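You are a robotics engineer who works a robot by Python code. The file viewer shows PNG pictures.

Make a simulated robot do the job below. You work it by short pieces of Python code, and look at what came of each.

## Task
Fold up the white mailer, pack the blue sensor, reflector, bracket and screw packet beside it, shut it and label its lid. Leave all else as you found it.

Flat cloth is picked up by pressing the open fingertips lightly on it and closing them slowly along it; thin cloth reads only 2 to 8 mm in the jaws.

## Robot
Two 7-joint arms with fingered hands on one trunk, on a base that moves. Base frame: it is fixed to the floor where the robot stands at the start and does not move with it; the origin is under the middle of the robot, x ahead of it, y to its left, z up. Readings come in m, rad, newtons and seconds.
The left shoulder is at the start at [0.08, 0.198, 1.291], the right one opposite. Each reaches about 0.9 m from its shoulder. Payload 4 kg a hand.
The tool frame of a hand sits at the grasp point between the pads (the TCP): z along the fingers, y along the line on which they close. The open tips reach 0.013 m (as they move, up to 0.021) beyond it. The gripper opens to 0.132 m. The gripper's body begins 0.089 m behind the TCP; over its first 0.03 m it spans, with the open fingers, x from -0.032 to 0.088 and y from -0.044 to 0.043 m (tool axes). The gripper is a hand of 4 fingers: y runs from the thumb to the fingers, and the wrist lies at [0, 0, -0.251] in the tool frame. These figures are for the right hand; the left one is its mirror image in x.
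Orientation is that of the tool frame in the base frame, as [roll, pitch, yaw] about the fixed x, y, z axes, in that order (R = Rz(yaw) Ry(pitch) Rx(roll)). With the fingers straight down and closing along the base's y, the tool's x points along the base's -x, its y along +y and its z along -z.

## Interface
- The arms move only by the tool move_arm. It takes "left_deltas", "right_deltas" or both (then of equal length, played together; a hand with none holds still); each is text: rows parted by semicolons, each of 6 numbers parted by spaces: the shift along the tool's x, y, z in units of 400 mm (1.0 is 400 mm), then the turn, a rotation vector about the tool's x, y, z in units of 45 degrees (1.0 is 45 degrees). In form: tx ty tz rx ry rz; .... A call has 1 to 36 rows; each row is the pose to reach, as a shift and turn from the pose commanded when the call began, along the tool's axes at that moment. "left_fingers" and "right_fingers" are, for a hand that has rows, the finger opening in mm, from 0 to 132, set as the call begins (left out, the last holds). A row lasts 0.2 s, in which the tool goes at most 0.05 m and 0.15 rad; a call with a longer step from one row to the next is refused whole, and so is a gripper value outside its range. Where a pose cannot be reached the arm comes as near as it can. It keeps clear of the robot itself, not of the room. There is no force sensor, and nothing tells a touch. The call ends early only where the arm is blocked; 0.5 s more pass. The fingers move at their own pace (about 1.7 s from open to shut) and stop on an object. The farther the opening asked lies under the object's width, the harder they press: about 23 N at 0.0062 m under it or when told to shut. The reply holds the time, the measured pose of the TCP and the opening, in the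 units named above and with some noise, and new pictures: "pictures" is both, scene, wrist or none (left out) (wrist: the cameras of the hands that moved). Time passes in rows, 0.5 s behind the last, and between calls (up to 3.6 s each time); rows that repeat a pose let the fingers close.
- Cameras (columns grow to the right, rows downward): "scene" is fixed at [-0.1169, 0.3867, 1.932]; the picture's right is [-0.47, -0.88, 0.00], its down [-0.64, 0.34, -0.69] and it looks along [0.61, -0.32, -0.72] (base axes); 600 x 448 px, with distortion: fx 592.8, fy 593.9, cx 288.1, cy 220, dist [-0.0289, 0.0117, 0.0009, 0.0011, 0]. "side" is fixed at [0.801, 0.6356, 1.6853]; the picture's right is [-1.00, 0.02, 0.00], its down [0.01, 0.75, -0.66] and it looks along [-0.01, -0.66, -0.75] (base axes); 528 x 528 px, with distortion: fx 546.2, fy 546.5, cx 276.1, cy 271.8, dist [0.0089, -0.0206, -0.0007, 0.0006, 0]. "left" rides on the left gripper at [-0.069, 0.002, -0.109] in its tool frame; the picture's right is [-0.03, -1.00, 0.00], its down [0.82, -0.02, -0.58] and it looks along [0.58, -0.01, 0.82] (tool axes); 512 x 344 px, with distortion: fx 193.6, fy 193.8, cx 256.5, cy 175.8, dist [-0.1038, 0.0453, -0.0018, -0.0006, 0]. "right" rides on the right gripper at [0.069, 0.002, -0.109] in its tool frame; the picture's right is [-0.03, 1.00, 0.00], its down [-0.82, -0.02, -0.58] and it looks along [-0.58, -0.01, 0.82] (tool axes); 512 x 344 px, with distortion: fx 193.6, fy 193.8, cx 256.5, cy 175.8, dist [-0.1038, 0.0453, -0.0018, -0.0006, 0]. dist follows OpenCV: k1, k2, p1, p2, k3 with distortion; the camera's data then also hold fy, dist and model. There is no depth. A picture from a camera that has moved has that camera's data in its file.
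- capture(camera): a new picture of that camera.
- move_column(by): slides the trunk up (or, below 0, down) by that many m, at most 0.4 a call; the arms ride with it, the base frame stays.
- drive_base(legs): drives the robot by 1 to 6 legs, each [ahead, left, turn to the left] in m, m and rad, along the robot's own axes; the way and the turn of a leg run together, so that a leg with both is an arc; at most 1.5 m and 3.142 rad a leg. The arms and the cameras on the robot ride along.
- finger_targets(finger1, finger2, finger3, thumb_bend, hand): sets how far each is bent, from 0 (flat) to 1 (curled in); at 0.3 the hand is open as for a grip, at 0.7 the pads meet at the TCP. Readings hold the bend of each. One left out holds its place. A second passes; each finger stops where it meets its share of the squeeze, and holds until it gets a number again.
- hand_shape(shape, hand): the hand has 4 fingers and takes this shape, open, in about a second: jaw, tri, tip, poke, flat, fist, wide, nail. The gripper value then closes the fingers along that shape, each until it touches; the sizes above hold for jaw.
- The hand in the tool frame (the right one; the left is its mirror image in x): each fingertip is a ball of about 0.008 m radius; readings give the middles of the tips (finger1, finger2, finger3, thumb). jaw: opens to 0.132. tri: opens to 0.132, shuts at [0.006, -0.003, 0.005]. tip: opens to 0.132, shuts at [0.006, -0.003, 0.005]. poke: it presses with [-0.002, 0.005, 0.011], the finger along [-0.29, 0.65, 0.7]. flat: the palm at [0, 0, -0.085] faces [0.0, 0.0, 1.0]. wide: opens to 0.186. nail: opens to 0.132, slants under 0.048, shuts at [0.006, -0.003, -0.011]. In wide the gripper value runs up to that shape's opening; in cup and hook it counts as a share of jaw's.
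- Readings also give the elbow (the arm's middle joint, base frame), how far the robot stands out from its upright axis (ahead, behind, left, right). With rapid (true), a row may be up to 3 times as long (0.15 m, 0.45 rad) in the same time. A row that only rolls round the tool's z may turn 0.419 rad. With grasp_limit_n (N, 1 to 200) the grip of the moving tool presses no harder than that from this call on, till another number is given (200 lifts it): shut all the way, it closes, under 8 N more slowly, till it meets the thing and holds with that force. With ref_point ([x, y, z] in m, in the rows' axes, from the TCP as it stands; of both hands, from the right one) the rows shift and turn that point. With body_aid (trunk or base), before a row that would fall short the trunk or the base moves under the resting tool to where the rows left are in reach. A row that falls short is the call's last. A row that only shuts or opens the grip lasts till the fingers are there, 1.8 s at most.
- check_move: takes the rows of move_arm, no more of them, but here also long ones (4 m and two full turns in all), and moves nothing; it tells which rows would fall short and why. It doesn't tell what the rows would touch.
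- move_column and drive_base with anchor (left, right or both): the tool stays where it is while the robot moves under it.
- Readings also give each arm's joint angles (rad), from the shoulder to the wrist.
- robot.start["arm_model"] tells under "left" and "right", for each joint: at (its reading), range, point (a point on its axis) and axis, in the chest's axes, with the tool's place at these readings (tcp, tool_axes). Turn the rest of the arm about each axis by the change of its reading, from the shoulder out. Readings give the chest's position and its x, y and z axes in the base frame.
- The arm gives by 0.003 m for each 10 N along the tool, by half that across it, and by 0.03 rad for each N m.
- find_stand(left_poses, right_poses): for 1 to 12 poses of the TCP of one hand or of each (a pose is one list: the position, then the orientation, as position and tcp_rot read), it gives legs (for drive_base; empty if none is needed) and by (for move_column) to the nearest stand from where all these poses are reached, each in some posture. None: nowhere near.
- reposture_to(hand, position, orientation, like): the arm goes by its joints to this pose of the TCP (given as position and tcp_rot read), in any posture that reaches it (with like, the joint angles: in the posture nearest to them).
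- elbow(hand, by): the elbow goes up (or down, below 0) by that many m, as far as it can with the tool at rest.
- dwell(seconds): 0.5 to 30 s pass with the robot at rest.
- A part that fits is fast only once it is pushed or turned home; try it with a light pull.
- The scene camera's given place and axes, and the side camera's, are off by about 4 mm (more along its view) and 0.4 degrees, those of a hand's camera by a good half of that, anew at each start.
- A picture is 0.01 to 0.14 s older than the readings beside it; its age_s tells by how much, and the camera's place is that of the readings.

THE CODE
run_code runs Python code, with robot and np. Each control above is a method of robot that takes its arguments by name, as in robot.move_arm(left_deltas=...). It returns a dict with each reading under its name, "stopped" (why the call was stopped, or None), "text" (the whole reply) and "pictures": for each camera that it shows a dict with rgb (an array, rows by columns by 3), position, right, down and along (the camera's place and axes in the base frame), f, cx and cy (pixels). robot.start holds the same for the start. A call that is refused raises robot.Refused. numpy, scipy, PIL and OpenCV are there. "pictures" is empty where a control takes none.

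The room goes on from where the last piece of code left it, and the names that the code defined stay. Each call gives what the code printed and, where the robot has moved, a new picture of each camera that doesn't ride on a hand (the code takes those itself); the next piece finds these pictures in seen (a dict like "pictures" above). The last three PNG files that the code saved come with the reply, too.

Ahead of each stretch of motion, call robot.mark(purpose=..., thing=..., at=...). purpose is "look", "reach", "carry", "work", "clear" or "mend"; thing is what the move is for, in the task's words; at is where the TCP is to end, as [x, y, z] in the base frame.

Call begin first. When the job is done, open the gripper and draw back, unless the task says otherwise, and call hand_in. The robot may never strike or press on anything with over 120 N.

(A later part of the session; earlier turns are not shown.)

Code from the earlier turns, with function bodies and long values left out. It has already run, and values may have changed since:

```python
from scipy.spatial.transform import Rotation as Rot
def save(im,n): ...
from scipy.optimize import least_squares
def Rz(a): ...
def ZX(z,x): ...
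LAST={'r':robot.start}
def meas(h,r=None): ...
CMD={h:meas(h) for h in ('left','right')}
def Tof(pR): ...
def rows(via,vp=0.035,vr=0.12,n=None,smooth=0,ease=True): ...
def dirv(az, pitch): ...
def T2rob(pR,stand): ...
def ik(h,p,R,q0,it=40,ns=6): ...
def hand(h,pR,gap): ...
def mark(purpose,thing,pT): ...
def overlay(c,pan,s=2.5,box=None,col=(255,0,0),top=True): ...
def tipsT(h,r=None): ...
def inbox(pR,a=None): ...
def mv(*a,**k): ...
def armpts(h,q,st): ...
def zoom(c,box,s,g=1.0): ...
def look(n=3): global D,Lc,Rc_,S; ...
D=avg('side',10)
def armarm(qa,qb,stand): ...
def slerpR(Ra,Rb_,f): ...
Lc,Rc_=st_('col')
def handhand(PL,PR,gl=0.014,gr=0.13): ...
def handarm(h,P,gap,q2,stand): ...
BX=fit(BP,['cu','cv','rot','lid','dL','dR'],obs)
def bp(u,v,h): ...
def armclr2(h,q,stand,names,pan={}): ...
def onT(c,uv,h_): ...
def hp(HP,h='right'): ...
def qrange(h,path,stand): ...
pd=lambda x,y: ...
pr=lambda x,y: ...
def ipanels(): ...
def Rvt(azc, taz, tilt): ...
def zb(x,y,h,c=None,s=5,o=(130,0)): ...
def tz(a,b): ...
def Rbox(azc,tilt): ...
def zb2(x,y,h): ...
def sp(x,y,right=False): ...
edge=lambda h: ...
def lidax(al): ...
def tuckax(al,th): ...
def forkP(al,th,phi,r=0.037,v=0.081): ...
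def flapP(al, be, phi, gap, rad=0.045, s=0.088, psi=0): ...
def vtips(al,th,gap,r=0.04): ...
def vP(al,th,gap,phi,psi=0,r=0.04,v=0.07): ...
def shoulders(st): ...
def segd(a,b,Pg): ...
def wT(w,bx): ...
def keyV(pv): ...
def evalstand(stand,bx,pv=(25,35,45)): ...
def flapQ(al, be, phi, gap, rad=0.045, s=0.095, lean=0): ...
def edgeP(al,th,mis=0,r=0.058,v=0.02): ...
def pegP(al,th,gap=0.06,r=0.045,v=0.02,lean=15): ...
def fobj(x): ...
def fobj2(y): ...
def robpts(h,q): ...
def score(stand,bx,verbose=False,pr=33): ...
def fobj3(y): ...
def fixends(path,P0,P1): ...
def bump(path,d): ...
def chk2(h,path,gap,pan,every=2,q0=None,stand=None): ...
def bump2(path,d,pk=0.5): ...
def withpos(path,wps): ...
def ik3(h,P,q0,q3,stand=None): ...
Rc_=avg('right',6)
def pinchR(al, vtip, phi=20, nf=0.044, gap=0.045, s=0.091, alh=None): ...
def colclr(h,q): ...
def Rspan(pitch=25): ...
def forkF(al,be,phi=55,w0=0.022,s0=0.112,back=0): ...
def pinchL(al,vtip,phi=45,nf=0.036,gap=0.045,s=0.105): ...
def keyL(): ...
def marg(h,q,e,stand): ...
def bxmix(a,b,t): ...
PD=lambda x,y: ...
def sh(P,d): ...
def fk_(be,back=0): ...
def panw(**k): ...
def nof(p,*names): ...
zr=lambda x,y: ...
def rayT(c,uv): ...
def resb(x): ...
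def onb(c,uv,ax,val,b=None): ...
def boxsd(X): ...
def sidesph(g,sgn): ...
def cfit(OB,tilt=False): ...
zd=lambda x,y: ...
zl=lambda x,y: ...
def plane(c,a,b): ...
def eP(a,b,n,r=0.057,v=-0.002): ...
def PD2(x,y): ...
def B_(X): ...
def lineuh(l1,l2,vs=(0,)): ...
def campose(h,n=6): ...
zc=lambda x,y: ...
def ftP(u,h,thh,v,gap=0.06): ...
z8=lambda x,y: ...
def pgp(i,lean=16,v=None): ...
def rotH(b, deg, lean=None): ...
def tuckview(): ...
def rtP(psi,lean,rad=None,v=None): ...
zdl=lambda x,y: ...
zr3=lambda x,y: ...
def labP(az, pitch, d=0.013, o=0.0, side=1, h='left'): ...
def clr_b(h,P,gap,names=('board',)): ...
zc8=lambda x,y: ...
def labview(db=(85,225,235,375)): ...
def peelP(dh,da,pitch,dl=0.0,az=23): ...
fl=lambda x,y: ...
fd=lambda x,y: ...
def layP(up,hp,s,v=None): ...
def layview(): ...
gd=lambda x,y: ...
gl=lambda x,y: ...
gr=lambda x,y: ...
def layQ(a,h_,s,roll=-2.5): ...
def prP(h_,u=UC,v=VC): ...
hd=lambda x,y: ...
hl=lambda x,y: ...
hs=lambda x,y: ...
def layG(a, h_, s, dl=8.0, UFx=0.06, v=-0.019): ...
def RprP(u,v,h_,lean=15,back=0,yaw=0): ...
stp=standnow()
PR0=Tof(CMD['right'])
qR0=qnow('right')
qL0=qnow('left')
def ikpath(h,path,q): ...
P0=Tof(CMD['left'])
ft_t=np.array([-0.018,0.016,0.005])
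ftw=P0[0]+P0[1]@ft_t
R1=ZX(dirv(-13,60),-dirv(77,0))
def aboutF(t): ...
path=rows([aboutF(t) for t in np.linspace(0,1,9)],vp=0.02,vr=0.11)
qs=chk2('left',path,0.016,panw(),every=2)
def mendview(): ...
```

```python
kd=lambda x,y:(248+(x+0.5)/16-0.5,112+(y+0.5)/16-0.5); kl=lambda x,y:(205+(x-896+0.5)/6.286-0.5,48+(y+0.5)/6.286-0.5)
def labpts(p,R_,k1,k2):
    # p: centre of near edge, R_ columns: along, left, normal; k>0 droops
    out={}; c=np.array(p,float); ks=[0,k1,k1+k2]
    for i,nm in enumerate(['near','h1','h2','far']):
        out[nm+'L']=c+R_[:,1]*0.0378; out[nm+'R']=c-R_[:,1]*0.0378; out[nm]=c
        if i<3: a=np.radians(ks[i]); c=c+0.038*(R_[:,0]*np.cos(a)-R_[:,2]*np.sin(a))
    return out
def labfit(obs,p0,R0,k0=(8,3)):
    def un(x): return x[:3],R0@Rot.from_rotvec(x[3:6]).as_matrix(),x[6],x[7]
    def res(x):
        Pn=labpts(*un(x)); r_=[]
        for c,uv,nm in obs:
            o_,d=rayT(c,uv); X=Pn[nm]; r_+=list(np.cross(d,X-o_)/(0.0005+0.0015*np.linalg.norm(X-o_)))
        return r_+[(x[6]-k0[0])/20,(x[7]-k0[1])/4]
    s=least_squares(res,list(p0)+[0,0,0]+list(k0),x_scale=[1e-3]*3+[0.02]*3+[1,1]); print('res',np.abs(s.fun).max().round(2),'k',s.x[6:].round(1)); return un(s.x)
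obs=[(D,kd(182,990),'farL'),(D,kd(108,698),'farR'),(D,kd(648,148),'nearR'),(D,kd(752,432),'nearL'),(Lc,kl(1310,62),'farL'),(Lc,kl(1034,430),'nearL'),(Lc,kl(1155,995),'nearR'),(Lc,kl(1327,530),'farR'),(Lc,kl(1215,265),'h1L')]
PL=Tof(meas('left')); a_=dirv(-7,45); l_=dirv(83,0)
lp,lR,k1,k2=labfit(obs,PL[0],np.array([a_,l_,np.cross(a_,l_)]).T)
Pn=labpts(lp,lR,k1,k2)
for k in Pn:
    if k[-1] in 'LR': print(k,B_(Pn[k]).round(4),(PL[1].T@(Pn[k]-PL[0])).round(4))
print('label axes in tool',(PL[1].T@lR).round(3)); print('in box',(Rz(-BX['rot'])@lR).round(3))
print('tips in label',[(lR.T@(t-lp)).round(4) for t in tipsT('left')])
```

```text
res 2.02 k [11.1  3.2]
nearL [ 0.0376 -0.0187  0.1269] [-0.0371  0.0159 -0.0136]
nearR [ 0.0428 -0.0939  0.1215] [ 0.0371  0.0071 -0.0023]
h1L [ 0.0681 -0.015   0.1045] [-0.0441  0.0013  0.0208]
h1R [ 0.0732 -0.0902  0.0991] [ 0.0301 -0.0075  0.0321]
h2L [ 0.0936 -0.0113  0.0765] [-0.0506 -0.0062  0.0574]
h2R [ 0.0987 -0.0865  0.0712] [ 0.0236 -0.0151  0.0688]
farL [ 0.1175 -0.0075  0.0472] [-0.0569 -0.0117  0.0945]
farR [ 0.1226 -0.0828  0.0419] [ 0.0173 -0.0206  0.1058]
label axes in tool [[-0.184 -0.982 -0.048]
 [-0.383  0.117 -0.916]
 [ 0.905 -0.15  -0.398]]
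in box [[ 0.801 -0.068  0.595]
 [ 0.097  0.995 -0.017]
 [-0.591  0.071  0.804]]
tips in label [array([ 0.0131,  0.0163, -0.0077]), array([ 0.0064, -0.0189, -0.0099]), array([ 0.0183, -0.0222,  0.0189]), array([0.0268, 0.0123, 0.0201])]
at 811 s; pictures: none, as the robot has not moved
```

```python
LRt=PL[1].T@lR; LPt=PL[1].T@(lp-PL[0])
def labPose(s1,g2,g3,dh=0.0,UFx=0.060,v=-0.019,du=0.0):
    an=np.radians([s1,g2,g3]); c=np.array([UFx+du-0.038*np.cos(an).sum(),v,0.0785+dh+0.038*np.sin(an).sum()])
    ea=np.array([np.cos(an[0]),0,-np.sin(an[0])]); el=np.array([0,1.,0]); R_=np.array([ea,el,np.cross(ea,el)]).T@LRt.T
    return inbox((c-R_@LPt,R_))
P0=Tof(CMD['left']); Hh=labPose(40,50.5,53.5,0.014)
ub=bp(1,0,0)-bp(0,0,0)
via=[P0,(P0[0]+[0,0,0.030]-ub*0.008,slerpR(P0[1],Hh[1],0.3)),(P0[0]*0.45+Hh[0]*0.55+[0,0,0.026],slerpR(P0[1],Hh[1],0.7)),Hh]
path=rows(via,vp=0.018,vr=0.08,smooth=2); print(len(path),B_(Hh[0]).round(4),Hh[1][:,2].round(2))
for P in path:
    Pn=labpts(P[0]+P[1]@LPt,P[1]@LRt,k1,k2); Xs=np.array([B_(Pn[a+s_]+(Pn[b+s_]-Pn[a+s_])*t) for s_ in 'LR' for a,b in [('h1','h2'),('h2','far')] for t in np.linspace(0,1,9)])
    print(round(float(boxsd(Xs).min()),4),end=' ')
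qs=chk2('left',path,0.016,panw(),every=3); print(armarm(qs[-1],qR0,stp))
q=qs[-1]
for a in [(40,50.5,53.5),(40,30,30),(42,12,10),(45,0,0)]:
    P=labPose(*a); q,e=ik('left',*T2rob(P,stp),q); X,r_,k=hand('left',P,0.016); Xb=np.array([B_(x) for x in X]); m=(np.abs(Xb[:,0])<0.085)
    print(a,marg('left',q,e,stp)[1],armarm(q,qR0,stp),handhand(P,PR0,0.016,0.16),round(float((Xb[m,2]-r_[m]).min()),4))
```

```text
8 [-0.0023 -0.0216  0.175 ] [ 0.42 -0.2  -0.89]
0.012 0.0179 0.0196 0.0173 0.0146 0.013 0.012 0.0114 0 [ 0.076 -0.096  0.132] e0.000 [-0.9, -0.1, 0.9, 1.1, 0.2, -2.0, -1.5] d0.47 col0.18 {} (0.032, 'lid/tip') {}
3 [ 0.057 -0.081  0.169] e0.000 [-0.9, -0.2, 0.9, 1.3, 0.3, -2.2, -1.4] d0.43 col0.18 {} (0.069, 'lid/tip') {}
6 [ 0.029 -0.056  0.175] e0.000 [-0.9, -0.3, 0.9, 1.5, 0.4, -2.3, -1.4] d0.39 col0.18 {} (0.076, 'lid/tip') {}
7 [ 0.026 -0.053  0.175] e0.000 [-0.9, -0.3, 0.9, 1.5, 0.4, -2.3, -1.4] d0.39 col0.18 {} (0.076, 'lid/tip') {}
0.23
(40, 50.5, 53.5) e0.000 [-0.9, -0.3, 0.9, 1.5, 0.4, -2.2, -1.4] d0.39 col0.18 {} 0.226 0.105 0.1398
(40, 30, 30) e0.000 [-1.0, -0.3, 0.8, 1.5, 0.4, -2.2, -1.3] d0.40 col0.18 {} 0.204 0.081 0.1179
(42, 12, 10) e0.000 [-1.0, -0.3, 0.8, 1.5, 0.4, -2.1, -1.3] d0.41 col0.18 {} 0.2 0.062 0.0953
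(45, 0, 0) e0.000 [-0.9, -0.3, 0.8, 1.5, 0.4, -2.1, -1.4] d0.41 col0.18 {} 0.209 0.054 0.082
at 811 s; pictures: none, as the robot has not moved
```

```python
mark('mend','label',labPose(45,0,0)[0])
r=mv(L=path)
def mendview():
    look(5); save(np.hstack([zoom(D,(265,85,365,215),7.39)[:960],zoom(Lc,(130,0,430,300),3.2)]),'a.png'); save(zoom(Rc_,(0,0,512,200),3.5,1.2),'b.png')
mendview()
PL=Tof(meas('left')); Pn=labpts(PL[0]+PL[1]@LPt,PL[1]@LRt,k1,k2)
pl={'a':np.array([Pn[k] for k in ('nearL','h1L','h2L','farL','farR','h2R','h1R','nearR')])}
save(np.hstack([overlay(D,pl,7.39,(265,85,365,215))[:960],overlay(Lc,pl,3.2,(130,0,430,300))]),'c.png')
print({k:B_(Pn[k]).round(4) for k in ('farL','farR')})
```

```text
TEXT ["left joints allow a turn about the tool's z of: [1.571, -4.363]"]
rows 8 clock 812.7
left T [ 0.0257 -0.0531  0.174 ] err mm [ 0.2 -0.1 -1. ] deg [ 0.2 -0.4  0.1] open 0.0162 q [-0.909, -0.382, 1.089, 1.367, 0.372, -2.192, -1.388]
{'farL': array([0.06  , 0.0191, 0.0915]), 'farR': array([ 0.0601, -0.0565,  0.0912])}
at 813 s; pictures: scene, side, a.png, b.png, c.png
```

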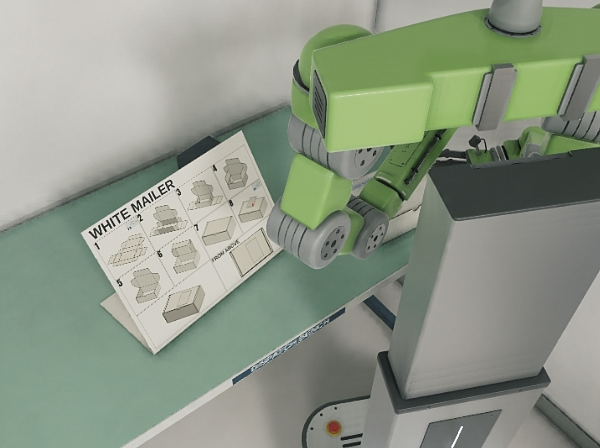

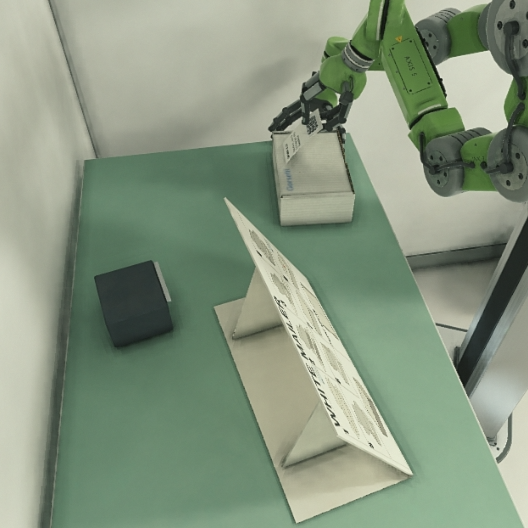

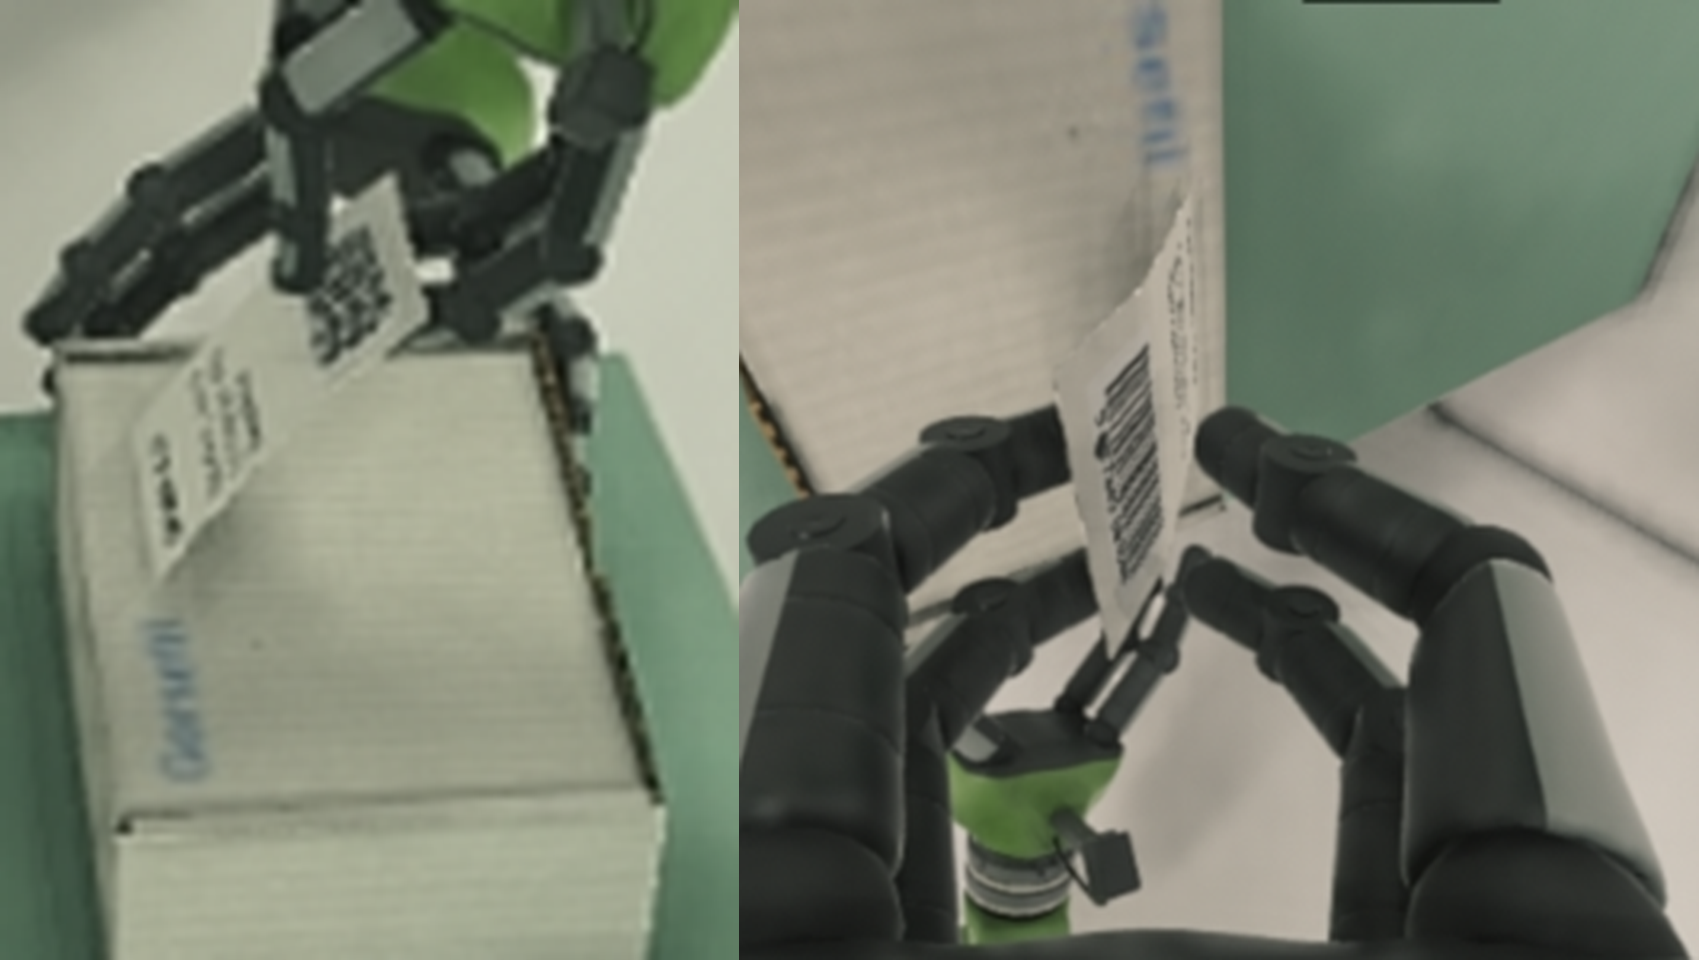

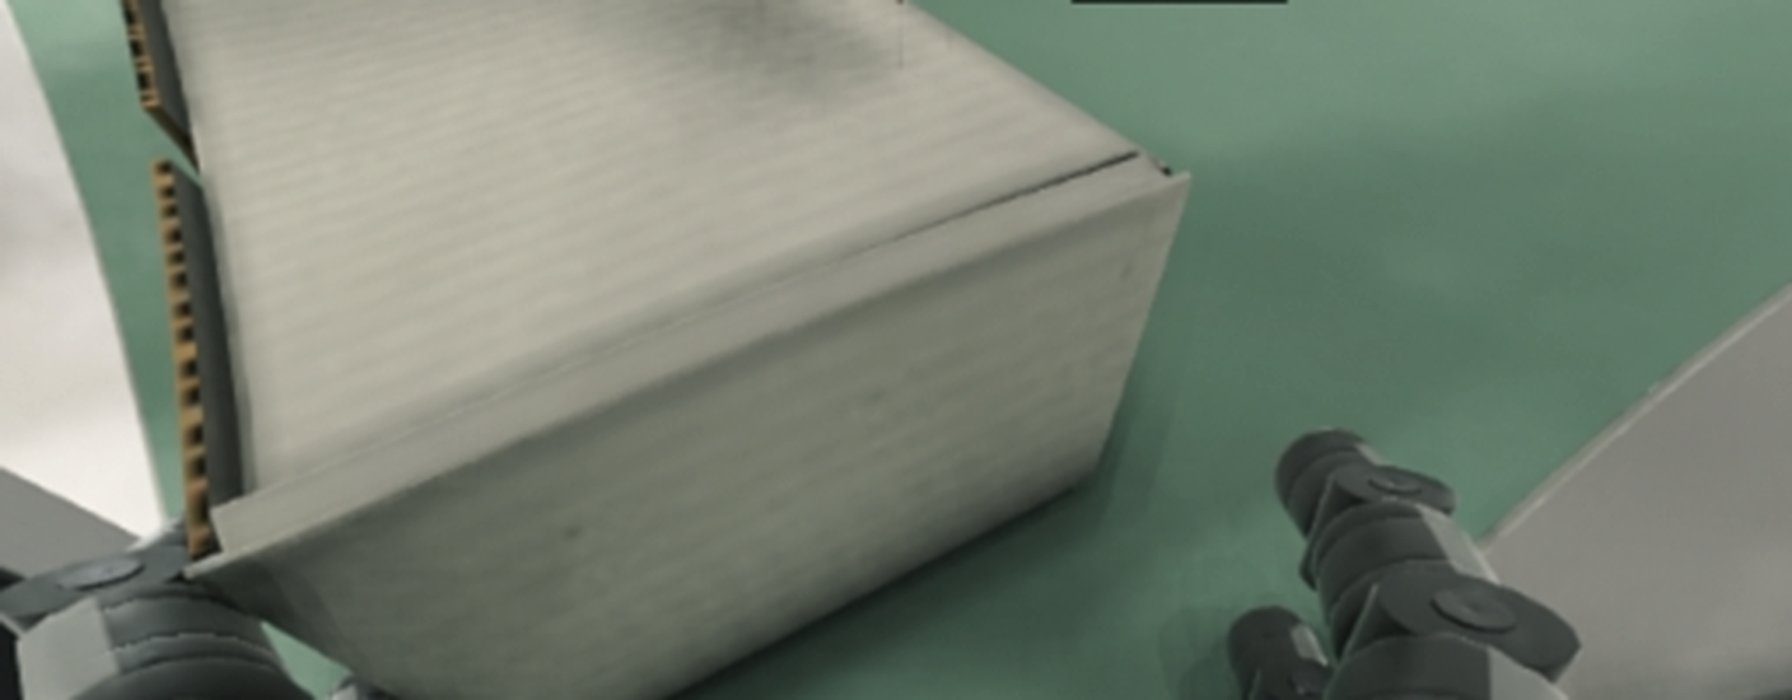

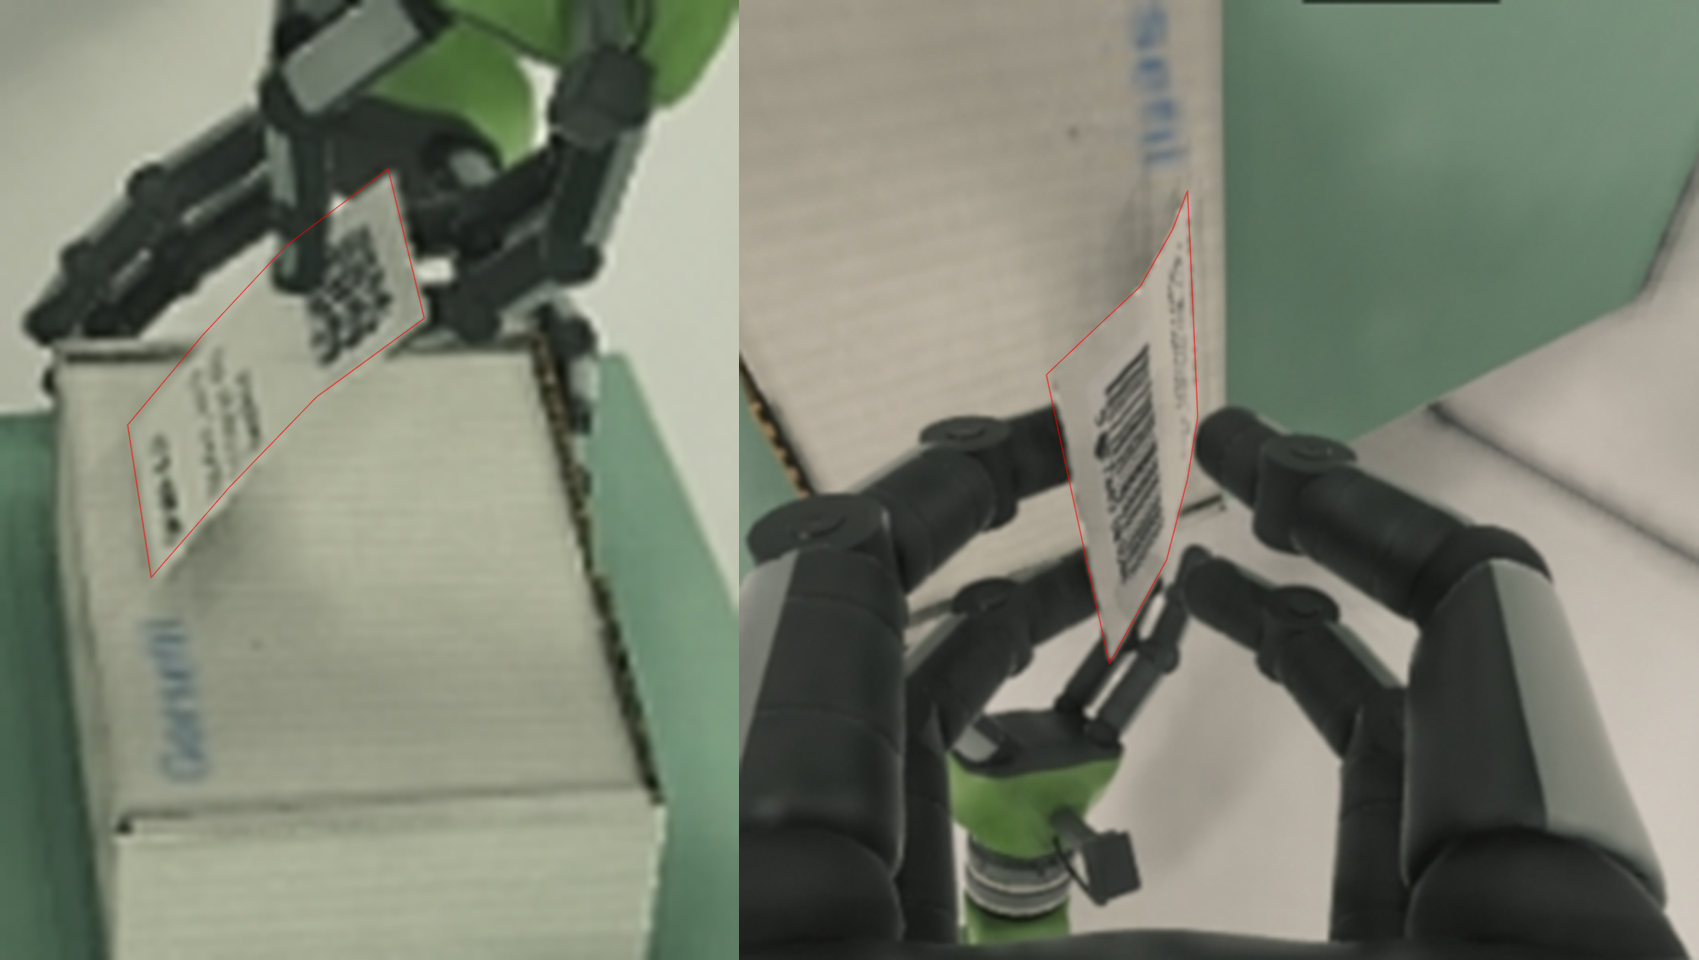

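```python
ks=[(40,50.5,53.5),(40,41,41.5),(40,30,29),(41,19,16),(43,9,5),(45,1.5,0)]
via=[Tof(CMD['left'])]+[labPose(*k,UFx=0.059) for k in ks]
path=rows(via,vp=0.012,vr=0.08,smooth=1); print(len(path))
r=mv(L=path); mendview(); print([B_(v).round(4) for v in tipsT('left')])
```

```text
9
TEXT ["left joints allow a turn about the tool's z of: [1.571, -4.363]"]
rows 9 clock 815.2
left T [-0.0042 -0.0489  0.1016] err mm [-1.8  0.6 -1.8] deg [-0.1 -0.2  0.2] open 0.0167 q [-0.932, -0.403, 0.983, 1.332, 0.36, -2.025, -1.379]
[array([-0.0426, -0.0028,  0.0907]), array([-0.0481, -0.0375,  0.093 ]), array([-0.0194, -0.0407,  0.1051]), array([-0.0125, -0.0062,  0.0999])]
at 815 s; pictures: scene, side, a.png, b.png
```

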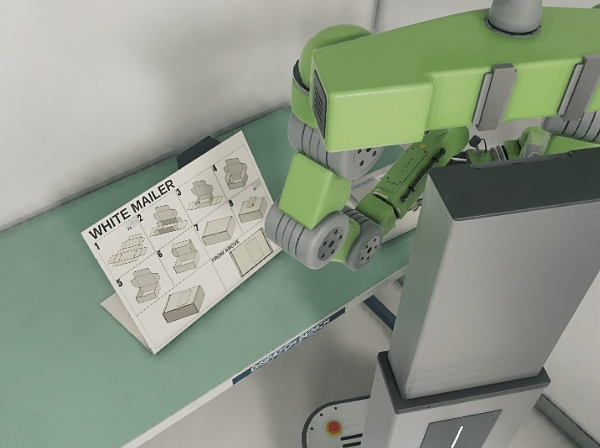

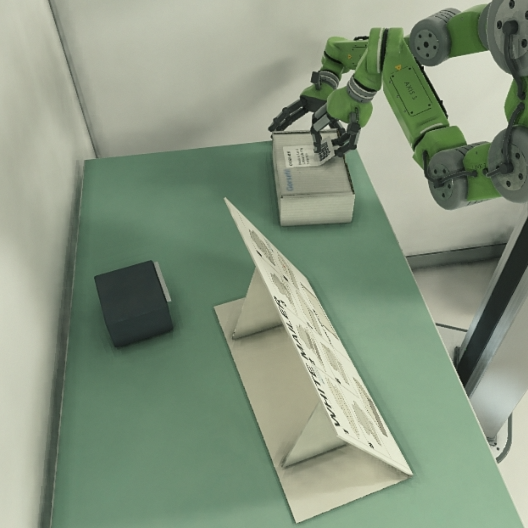

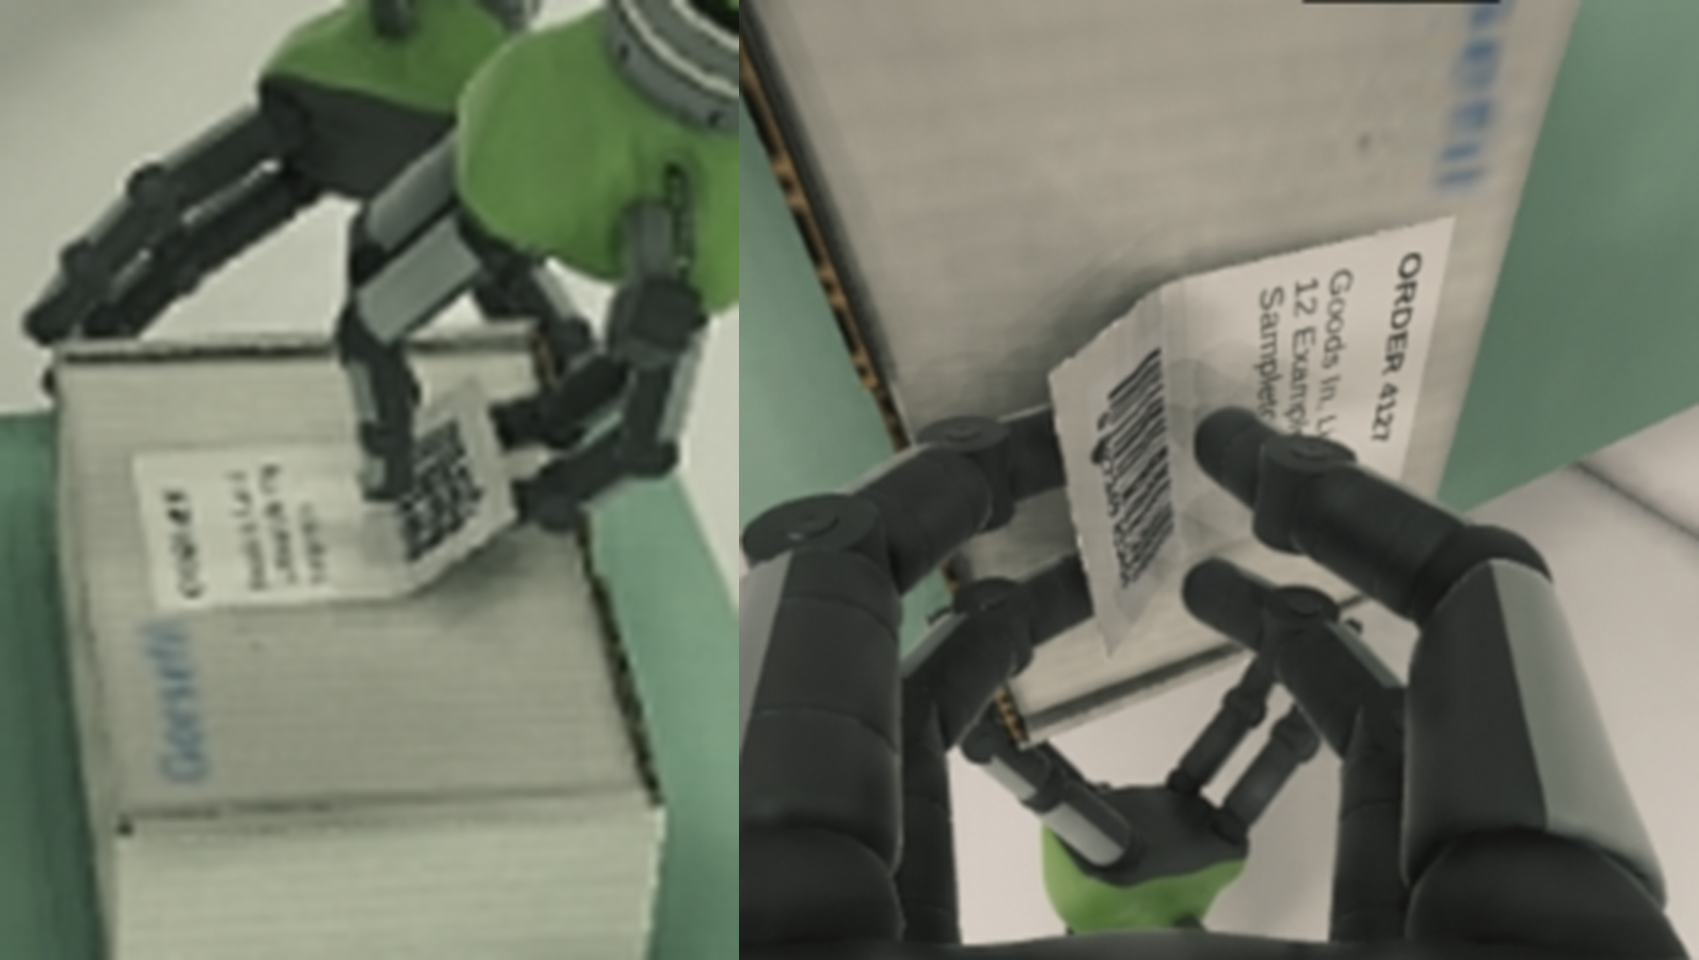

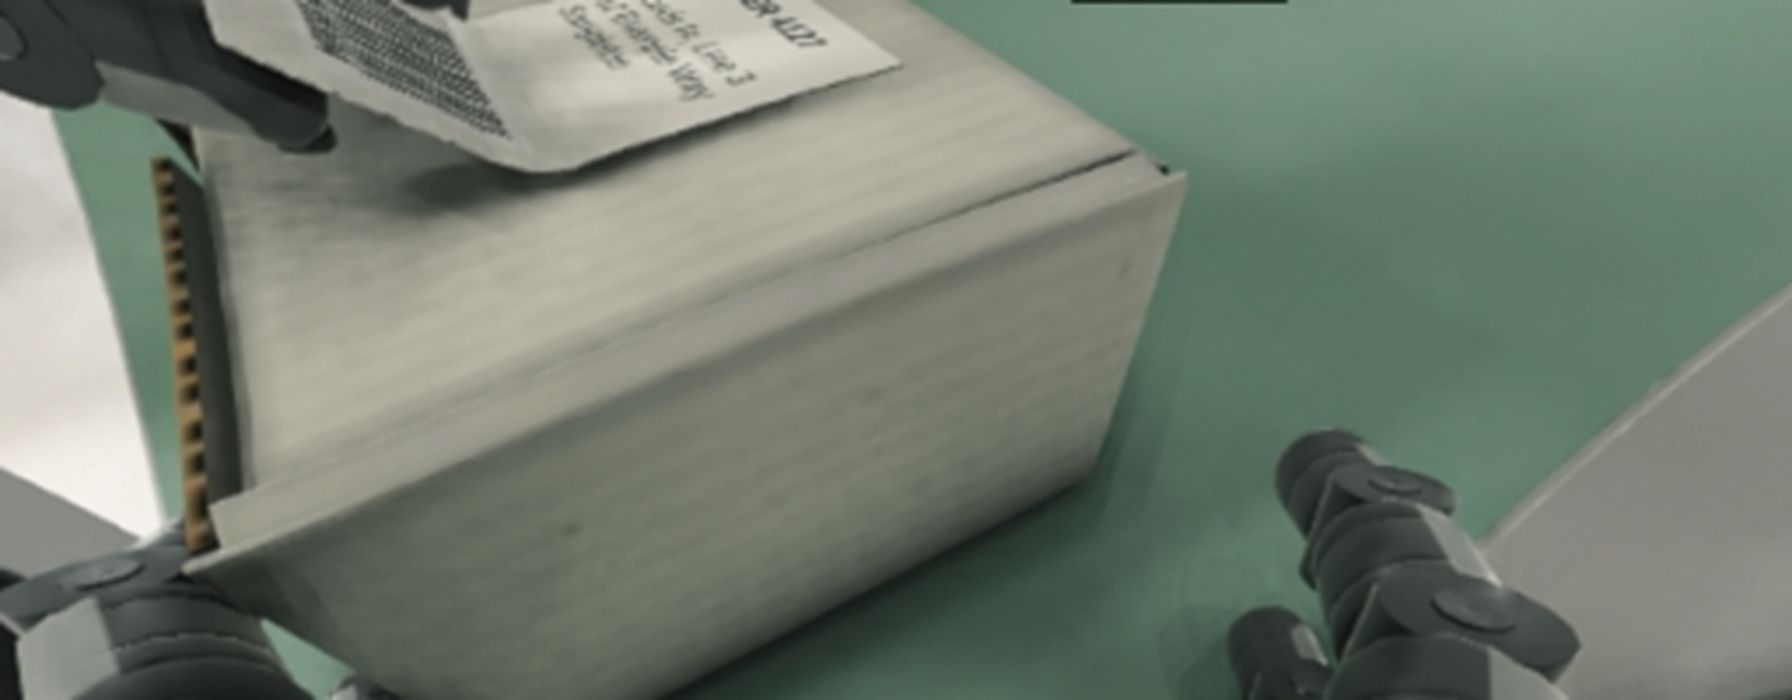

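```python
md=lambda x,y:(265+(x+0.5)/7.39-0.5,85+(y+0.5)/7.39-0.5); ml=lambda x,y:(130+(x-739+0.5)/3.2-0.5,(y+0.5)/3.2-0.5)
print('farL',onb(Lc,ml(1455,216),2,0.079,BX),onb(D,md(158,612),2,0.079,BX),'farR',onb(D,md(133,455),2,0.079,BX),onb(Rc_,gr(902,66),2,0.079,BX))
print('h1L',onb(Lc,ml(1160,285),2,0.0775,BX),onb(D,md(405,596),2,0.0775,BX),'h1R',onb(Rc_,gr(550,173),2,0.0775,BX))
mark('work','label',Tof(CMD['left'])[0])
r=robot.finger_targets(finger3=0.565,thumb_bend=0.565,hand='left'); LAST['r']=r; print(r['left_bend'],r['left_fingertips'],r['stopped'])
print([B_(v).round(4) for v in tipsT('left')])
```

```text
farL [0.0591 0.0199 0.079 ] [0.0577 0.0197 0.079 ] farR [ 0.058  -0.0576  0.079 ] [ 0.0641 -0.0476  0.079 ]
h1L [-0.015   0.0182  0.0775] [-0.0167  0.0165  0.0775] h1R [-0.0165 -0.0436  0.0775]
[0.65, 0.65, 0.56, 0.56] [[-0.0178, 0.016, 0.0045], [0.0178, 0.0159, 0.0046], [0.0185, -0.0311, 0.0055], [-0.0186, -0.0312, 0.0062]] None
[array([-0.0424, -0.0024,  0.0897]), array([-0.048 , -0.0374,  0.093 ]), array([-0.0046, -0.0436,  0.1101]), array([ 0.0017, -0.0072,  0.106 ])]
at 816 s; pictures: scene, side
```

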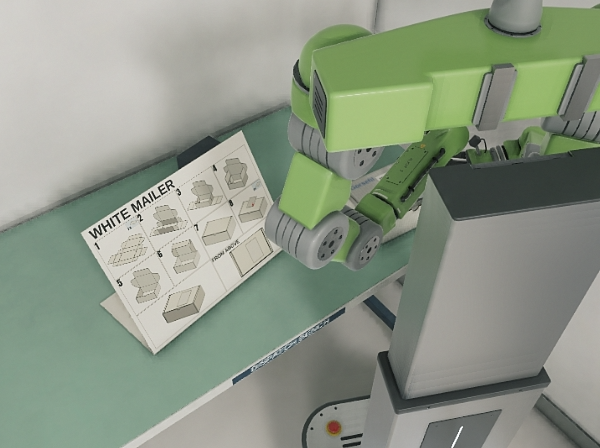

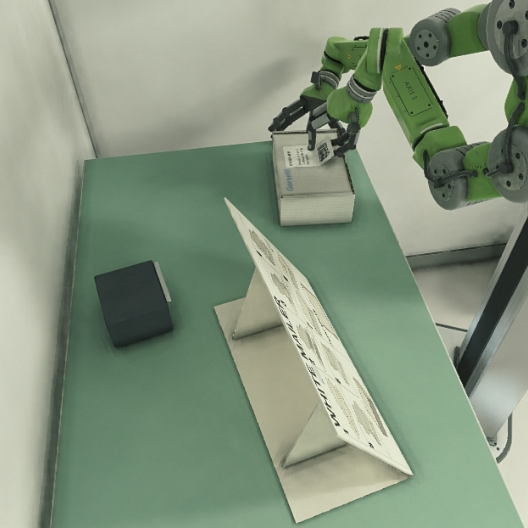

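```python
P0=Tof(CMD['left']); Pm=Tof(meas('left')); off=Pm[0]-P0[0]; print(off.round(4))
ft_t=np.array([-0.018,0.016,0.005]); rl_t=np.array([-0.018,-0.031,0.0058]); f0=P0[0]+P0[1]@ft_t
f1=f0+(bp(-0.002,0,0.002)-bp(0,0,0))
tilt=np.degrees(np.arcsin((f1[2]+off[2]-0.0838)/0.047))-1.0; print(tilt)
R1=Rz(BX['rot'])@ZX(dirv(-6,90+tilt),-dirv(84,0))
def aboutF(t): R_=slerpR(P0[1],R1,t); return f0+(f1-f0)*t-R_@ft_t,R_
P1=aboutF(1); print([B_(P1[0]+off+P1[1]@np.array(v)).round(4) for v in LAST['r']['left_fingertips']])
path=rows([aboutF(t) for t in np.linspace(0,1,11)],vp=0.02,vr=0.09); print(len(path))
qs=chk2('left',path,0.016,{},every=3); print(armarm(qs[-1],qR0,stp))
r=mv(L=path); mendview(); print([B_(v).round(4) for v in tipsT('left')])
```

```text
[-0.0017  0.0007 -0.0018]
8.106745843941031
[array([-0.0441, -0.0025,  0.0917]), array([-0.0477, -0.0379,  0.0916]), array([-0.0016, -0.0434,  0.0841]), array([ 0.0022, -0.0065,  0.0834])]
8
0 [-0.002 -0.05   0.103] e0.000 [-0.9, -0.4, 1.0, 1.3, 0.4, -2.1, -1.4] d0.42 col0.18 {} (0.128, 'tfront/dist') {}
3 [-0.    -0.05   0.099] e0.000 [-0.8, -0.2, 1.0, 1.2, 0.8, -2.3, -1.3] d0.45 col0.17 {} (0.128, 'tfront/tip') {}
6 [ 0.    -0.051  0.096] e0.000 [-0.7, -0.1, 1.0, 0.9, 1.0, -2.4, -1.2] d0.48 col0.18 {} (0.127, 'tfront/tip') {}
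7 [ 0.    -0.051  0.096] e0.000 [-0.7, -0.1, 1.0, 0.9, 1.1, -2.5, -1.2] d0.49 col0.18 {} (0.127, 'tfront/tip') {}
0.278
TEXT ["left joints allow a turn about the tool's z of: [2.094, -4.538]"]
rows 8 clock 818.0
left T [ 0.     -0.0496  0.0953] err mm [-0.   1.1 -0.4] deg [ 0.  -0.3 -0.1] open 0.0316 q [-0.677, -0.122, 1.11, 0.806, 1.021, -2.395, -1.271]
[array([-0.0419, -0.0011,  0.0924]), array([-0.0462, -0.0373,  0.0929]), array([-0.0001, -0.0429,  0.0856]), array([ 0.0041, -0.0065,  0.0862])]
at 818 s; pictures: scene, side, a.png, b.png
```

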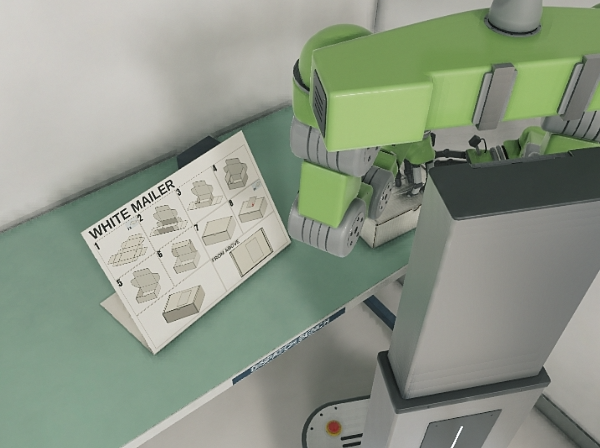

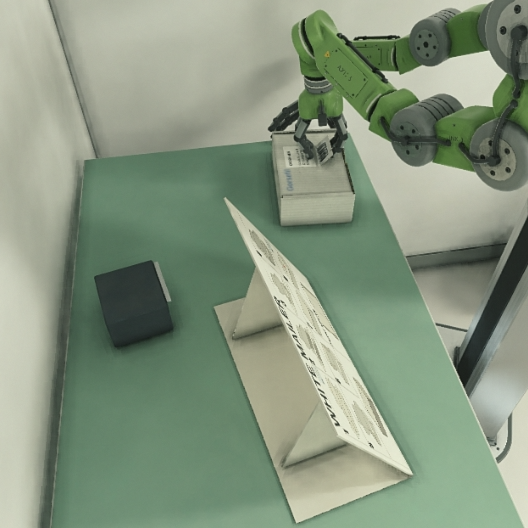

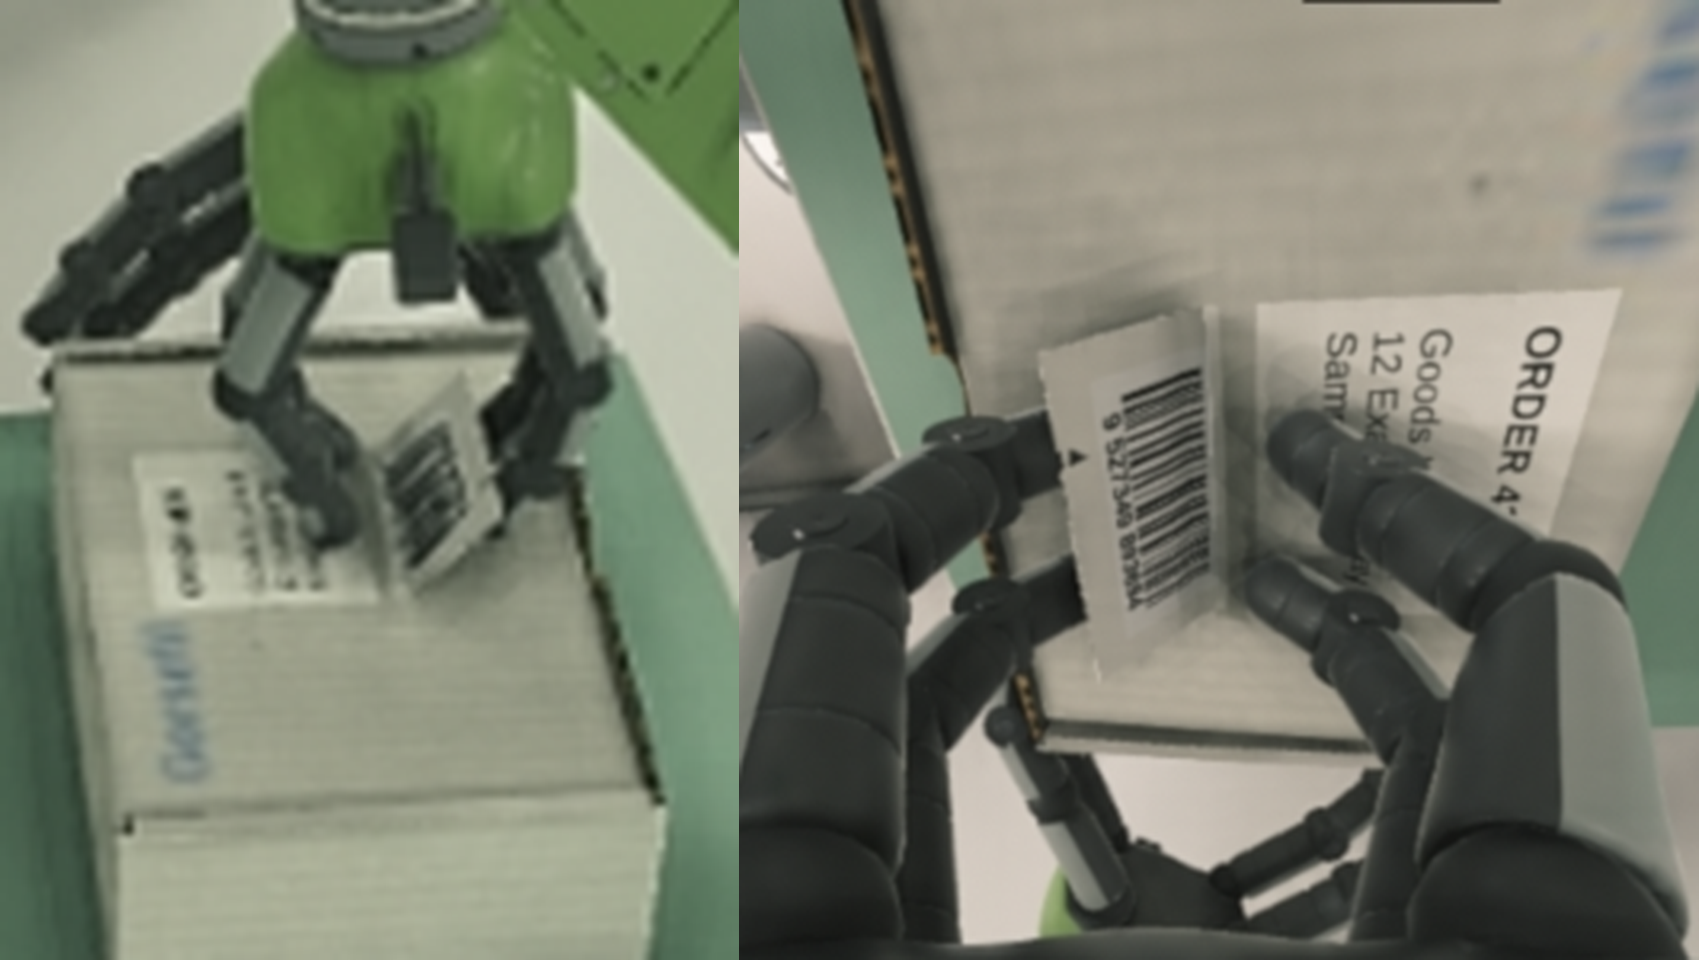

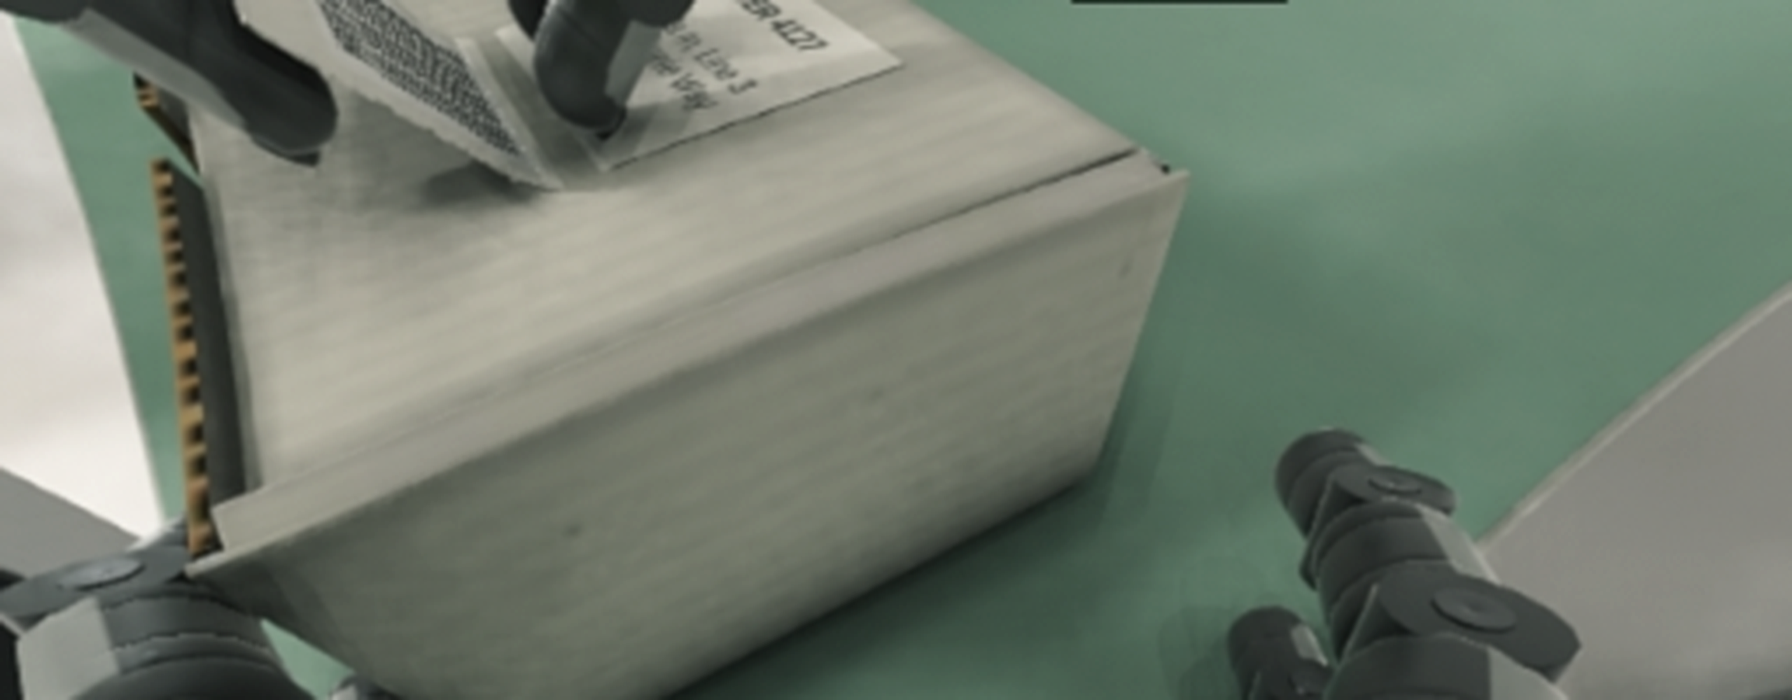

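```python
r=robot.finger_targets(finger1=0.48,finger2=0.48,hand='left'); LAST['r']=r; print(r['left_bend'],r['stopped'])
mendview(); print([B_(v).round(4) for v in tipsT('left')])
```

```text
[0.49, 0.48, 0.55, 0.56] None
[array([-0.0699,  0.0008,  0.0947]), array([-0.0748, -0.0343,  0.0966]), array([ 0.0007, -0.0428,  0.0849]), array([ 0.0037, -0.0065,  0.0862])]
at 819 s; pictures: scene, side, a.png, b.png
```

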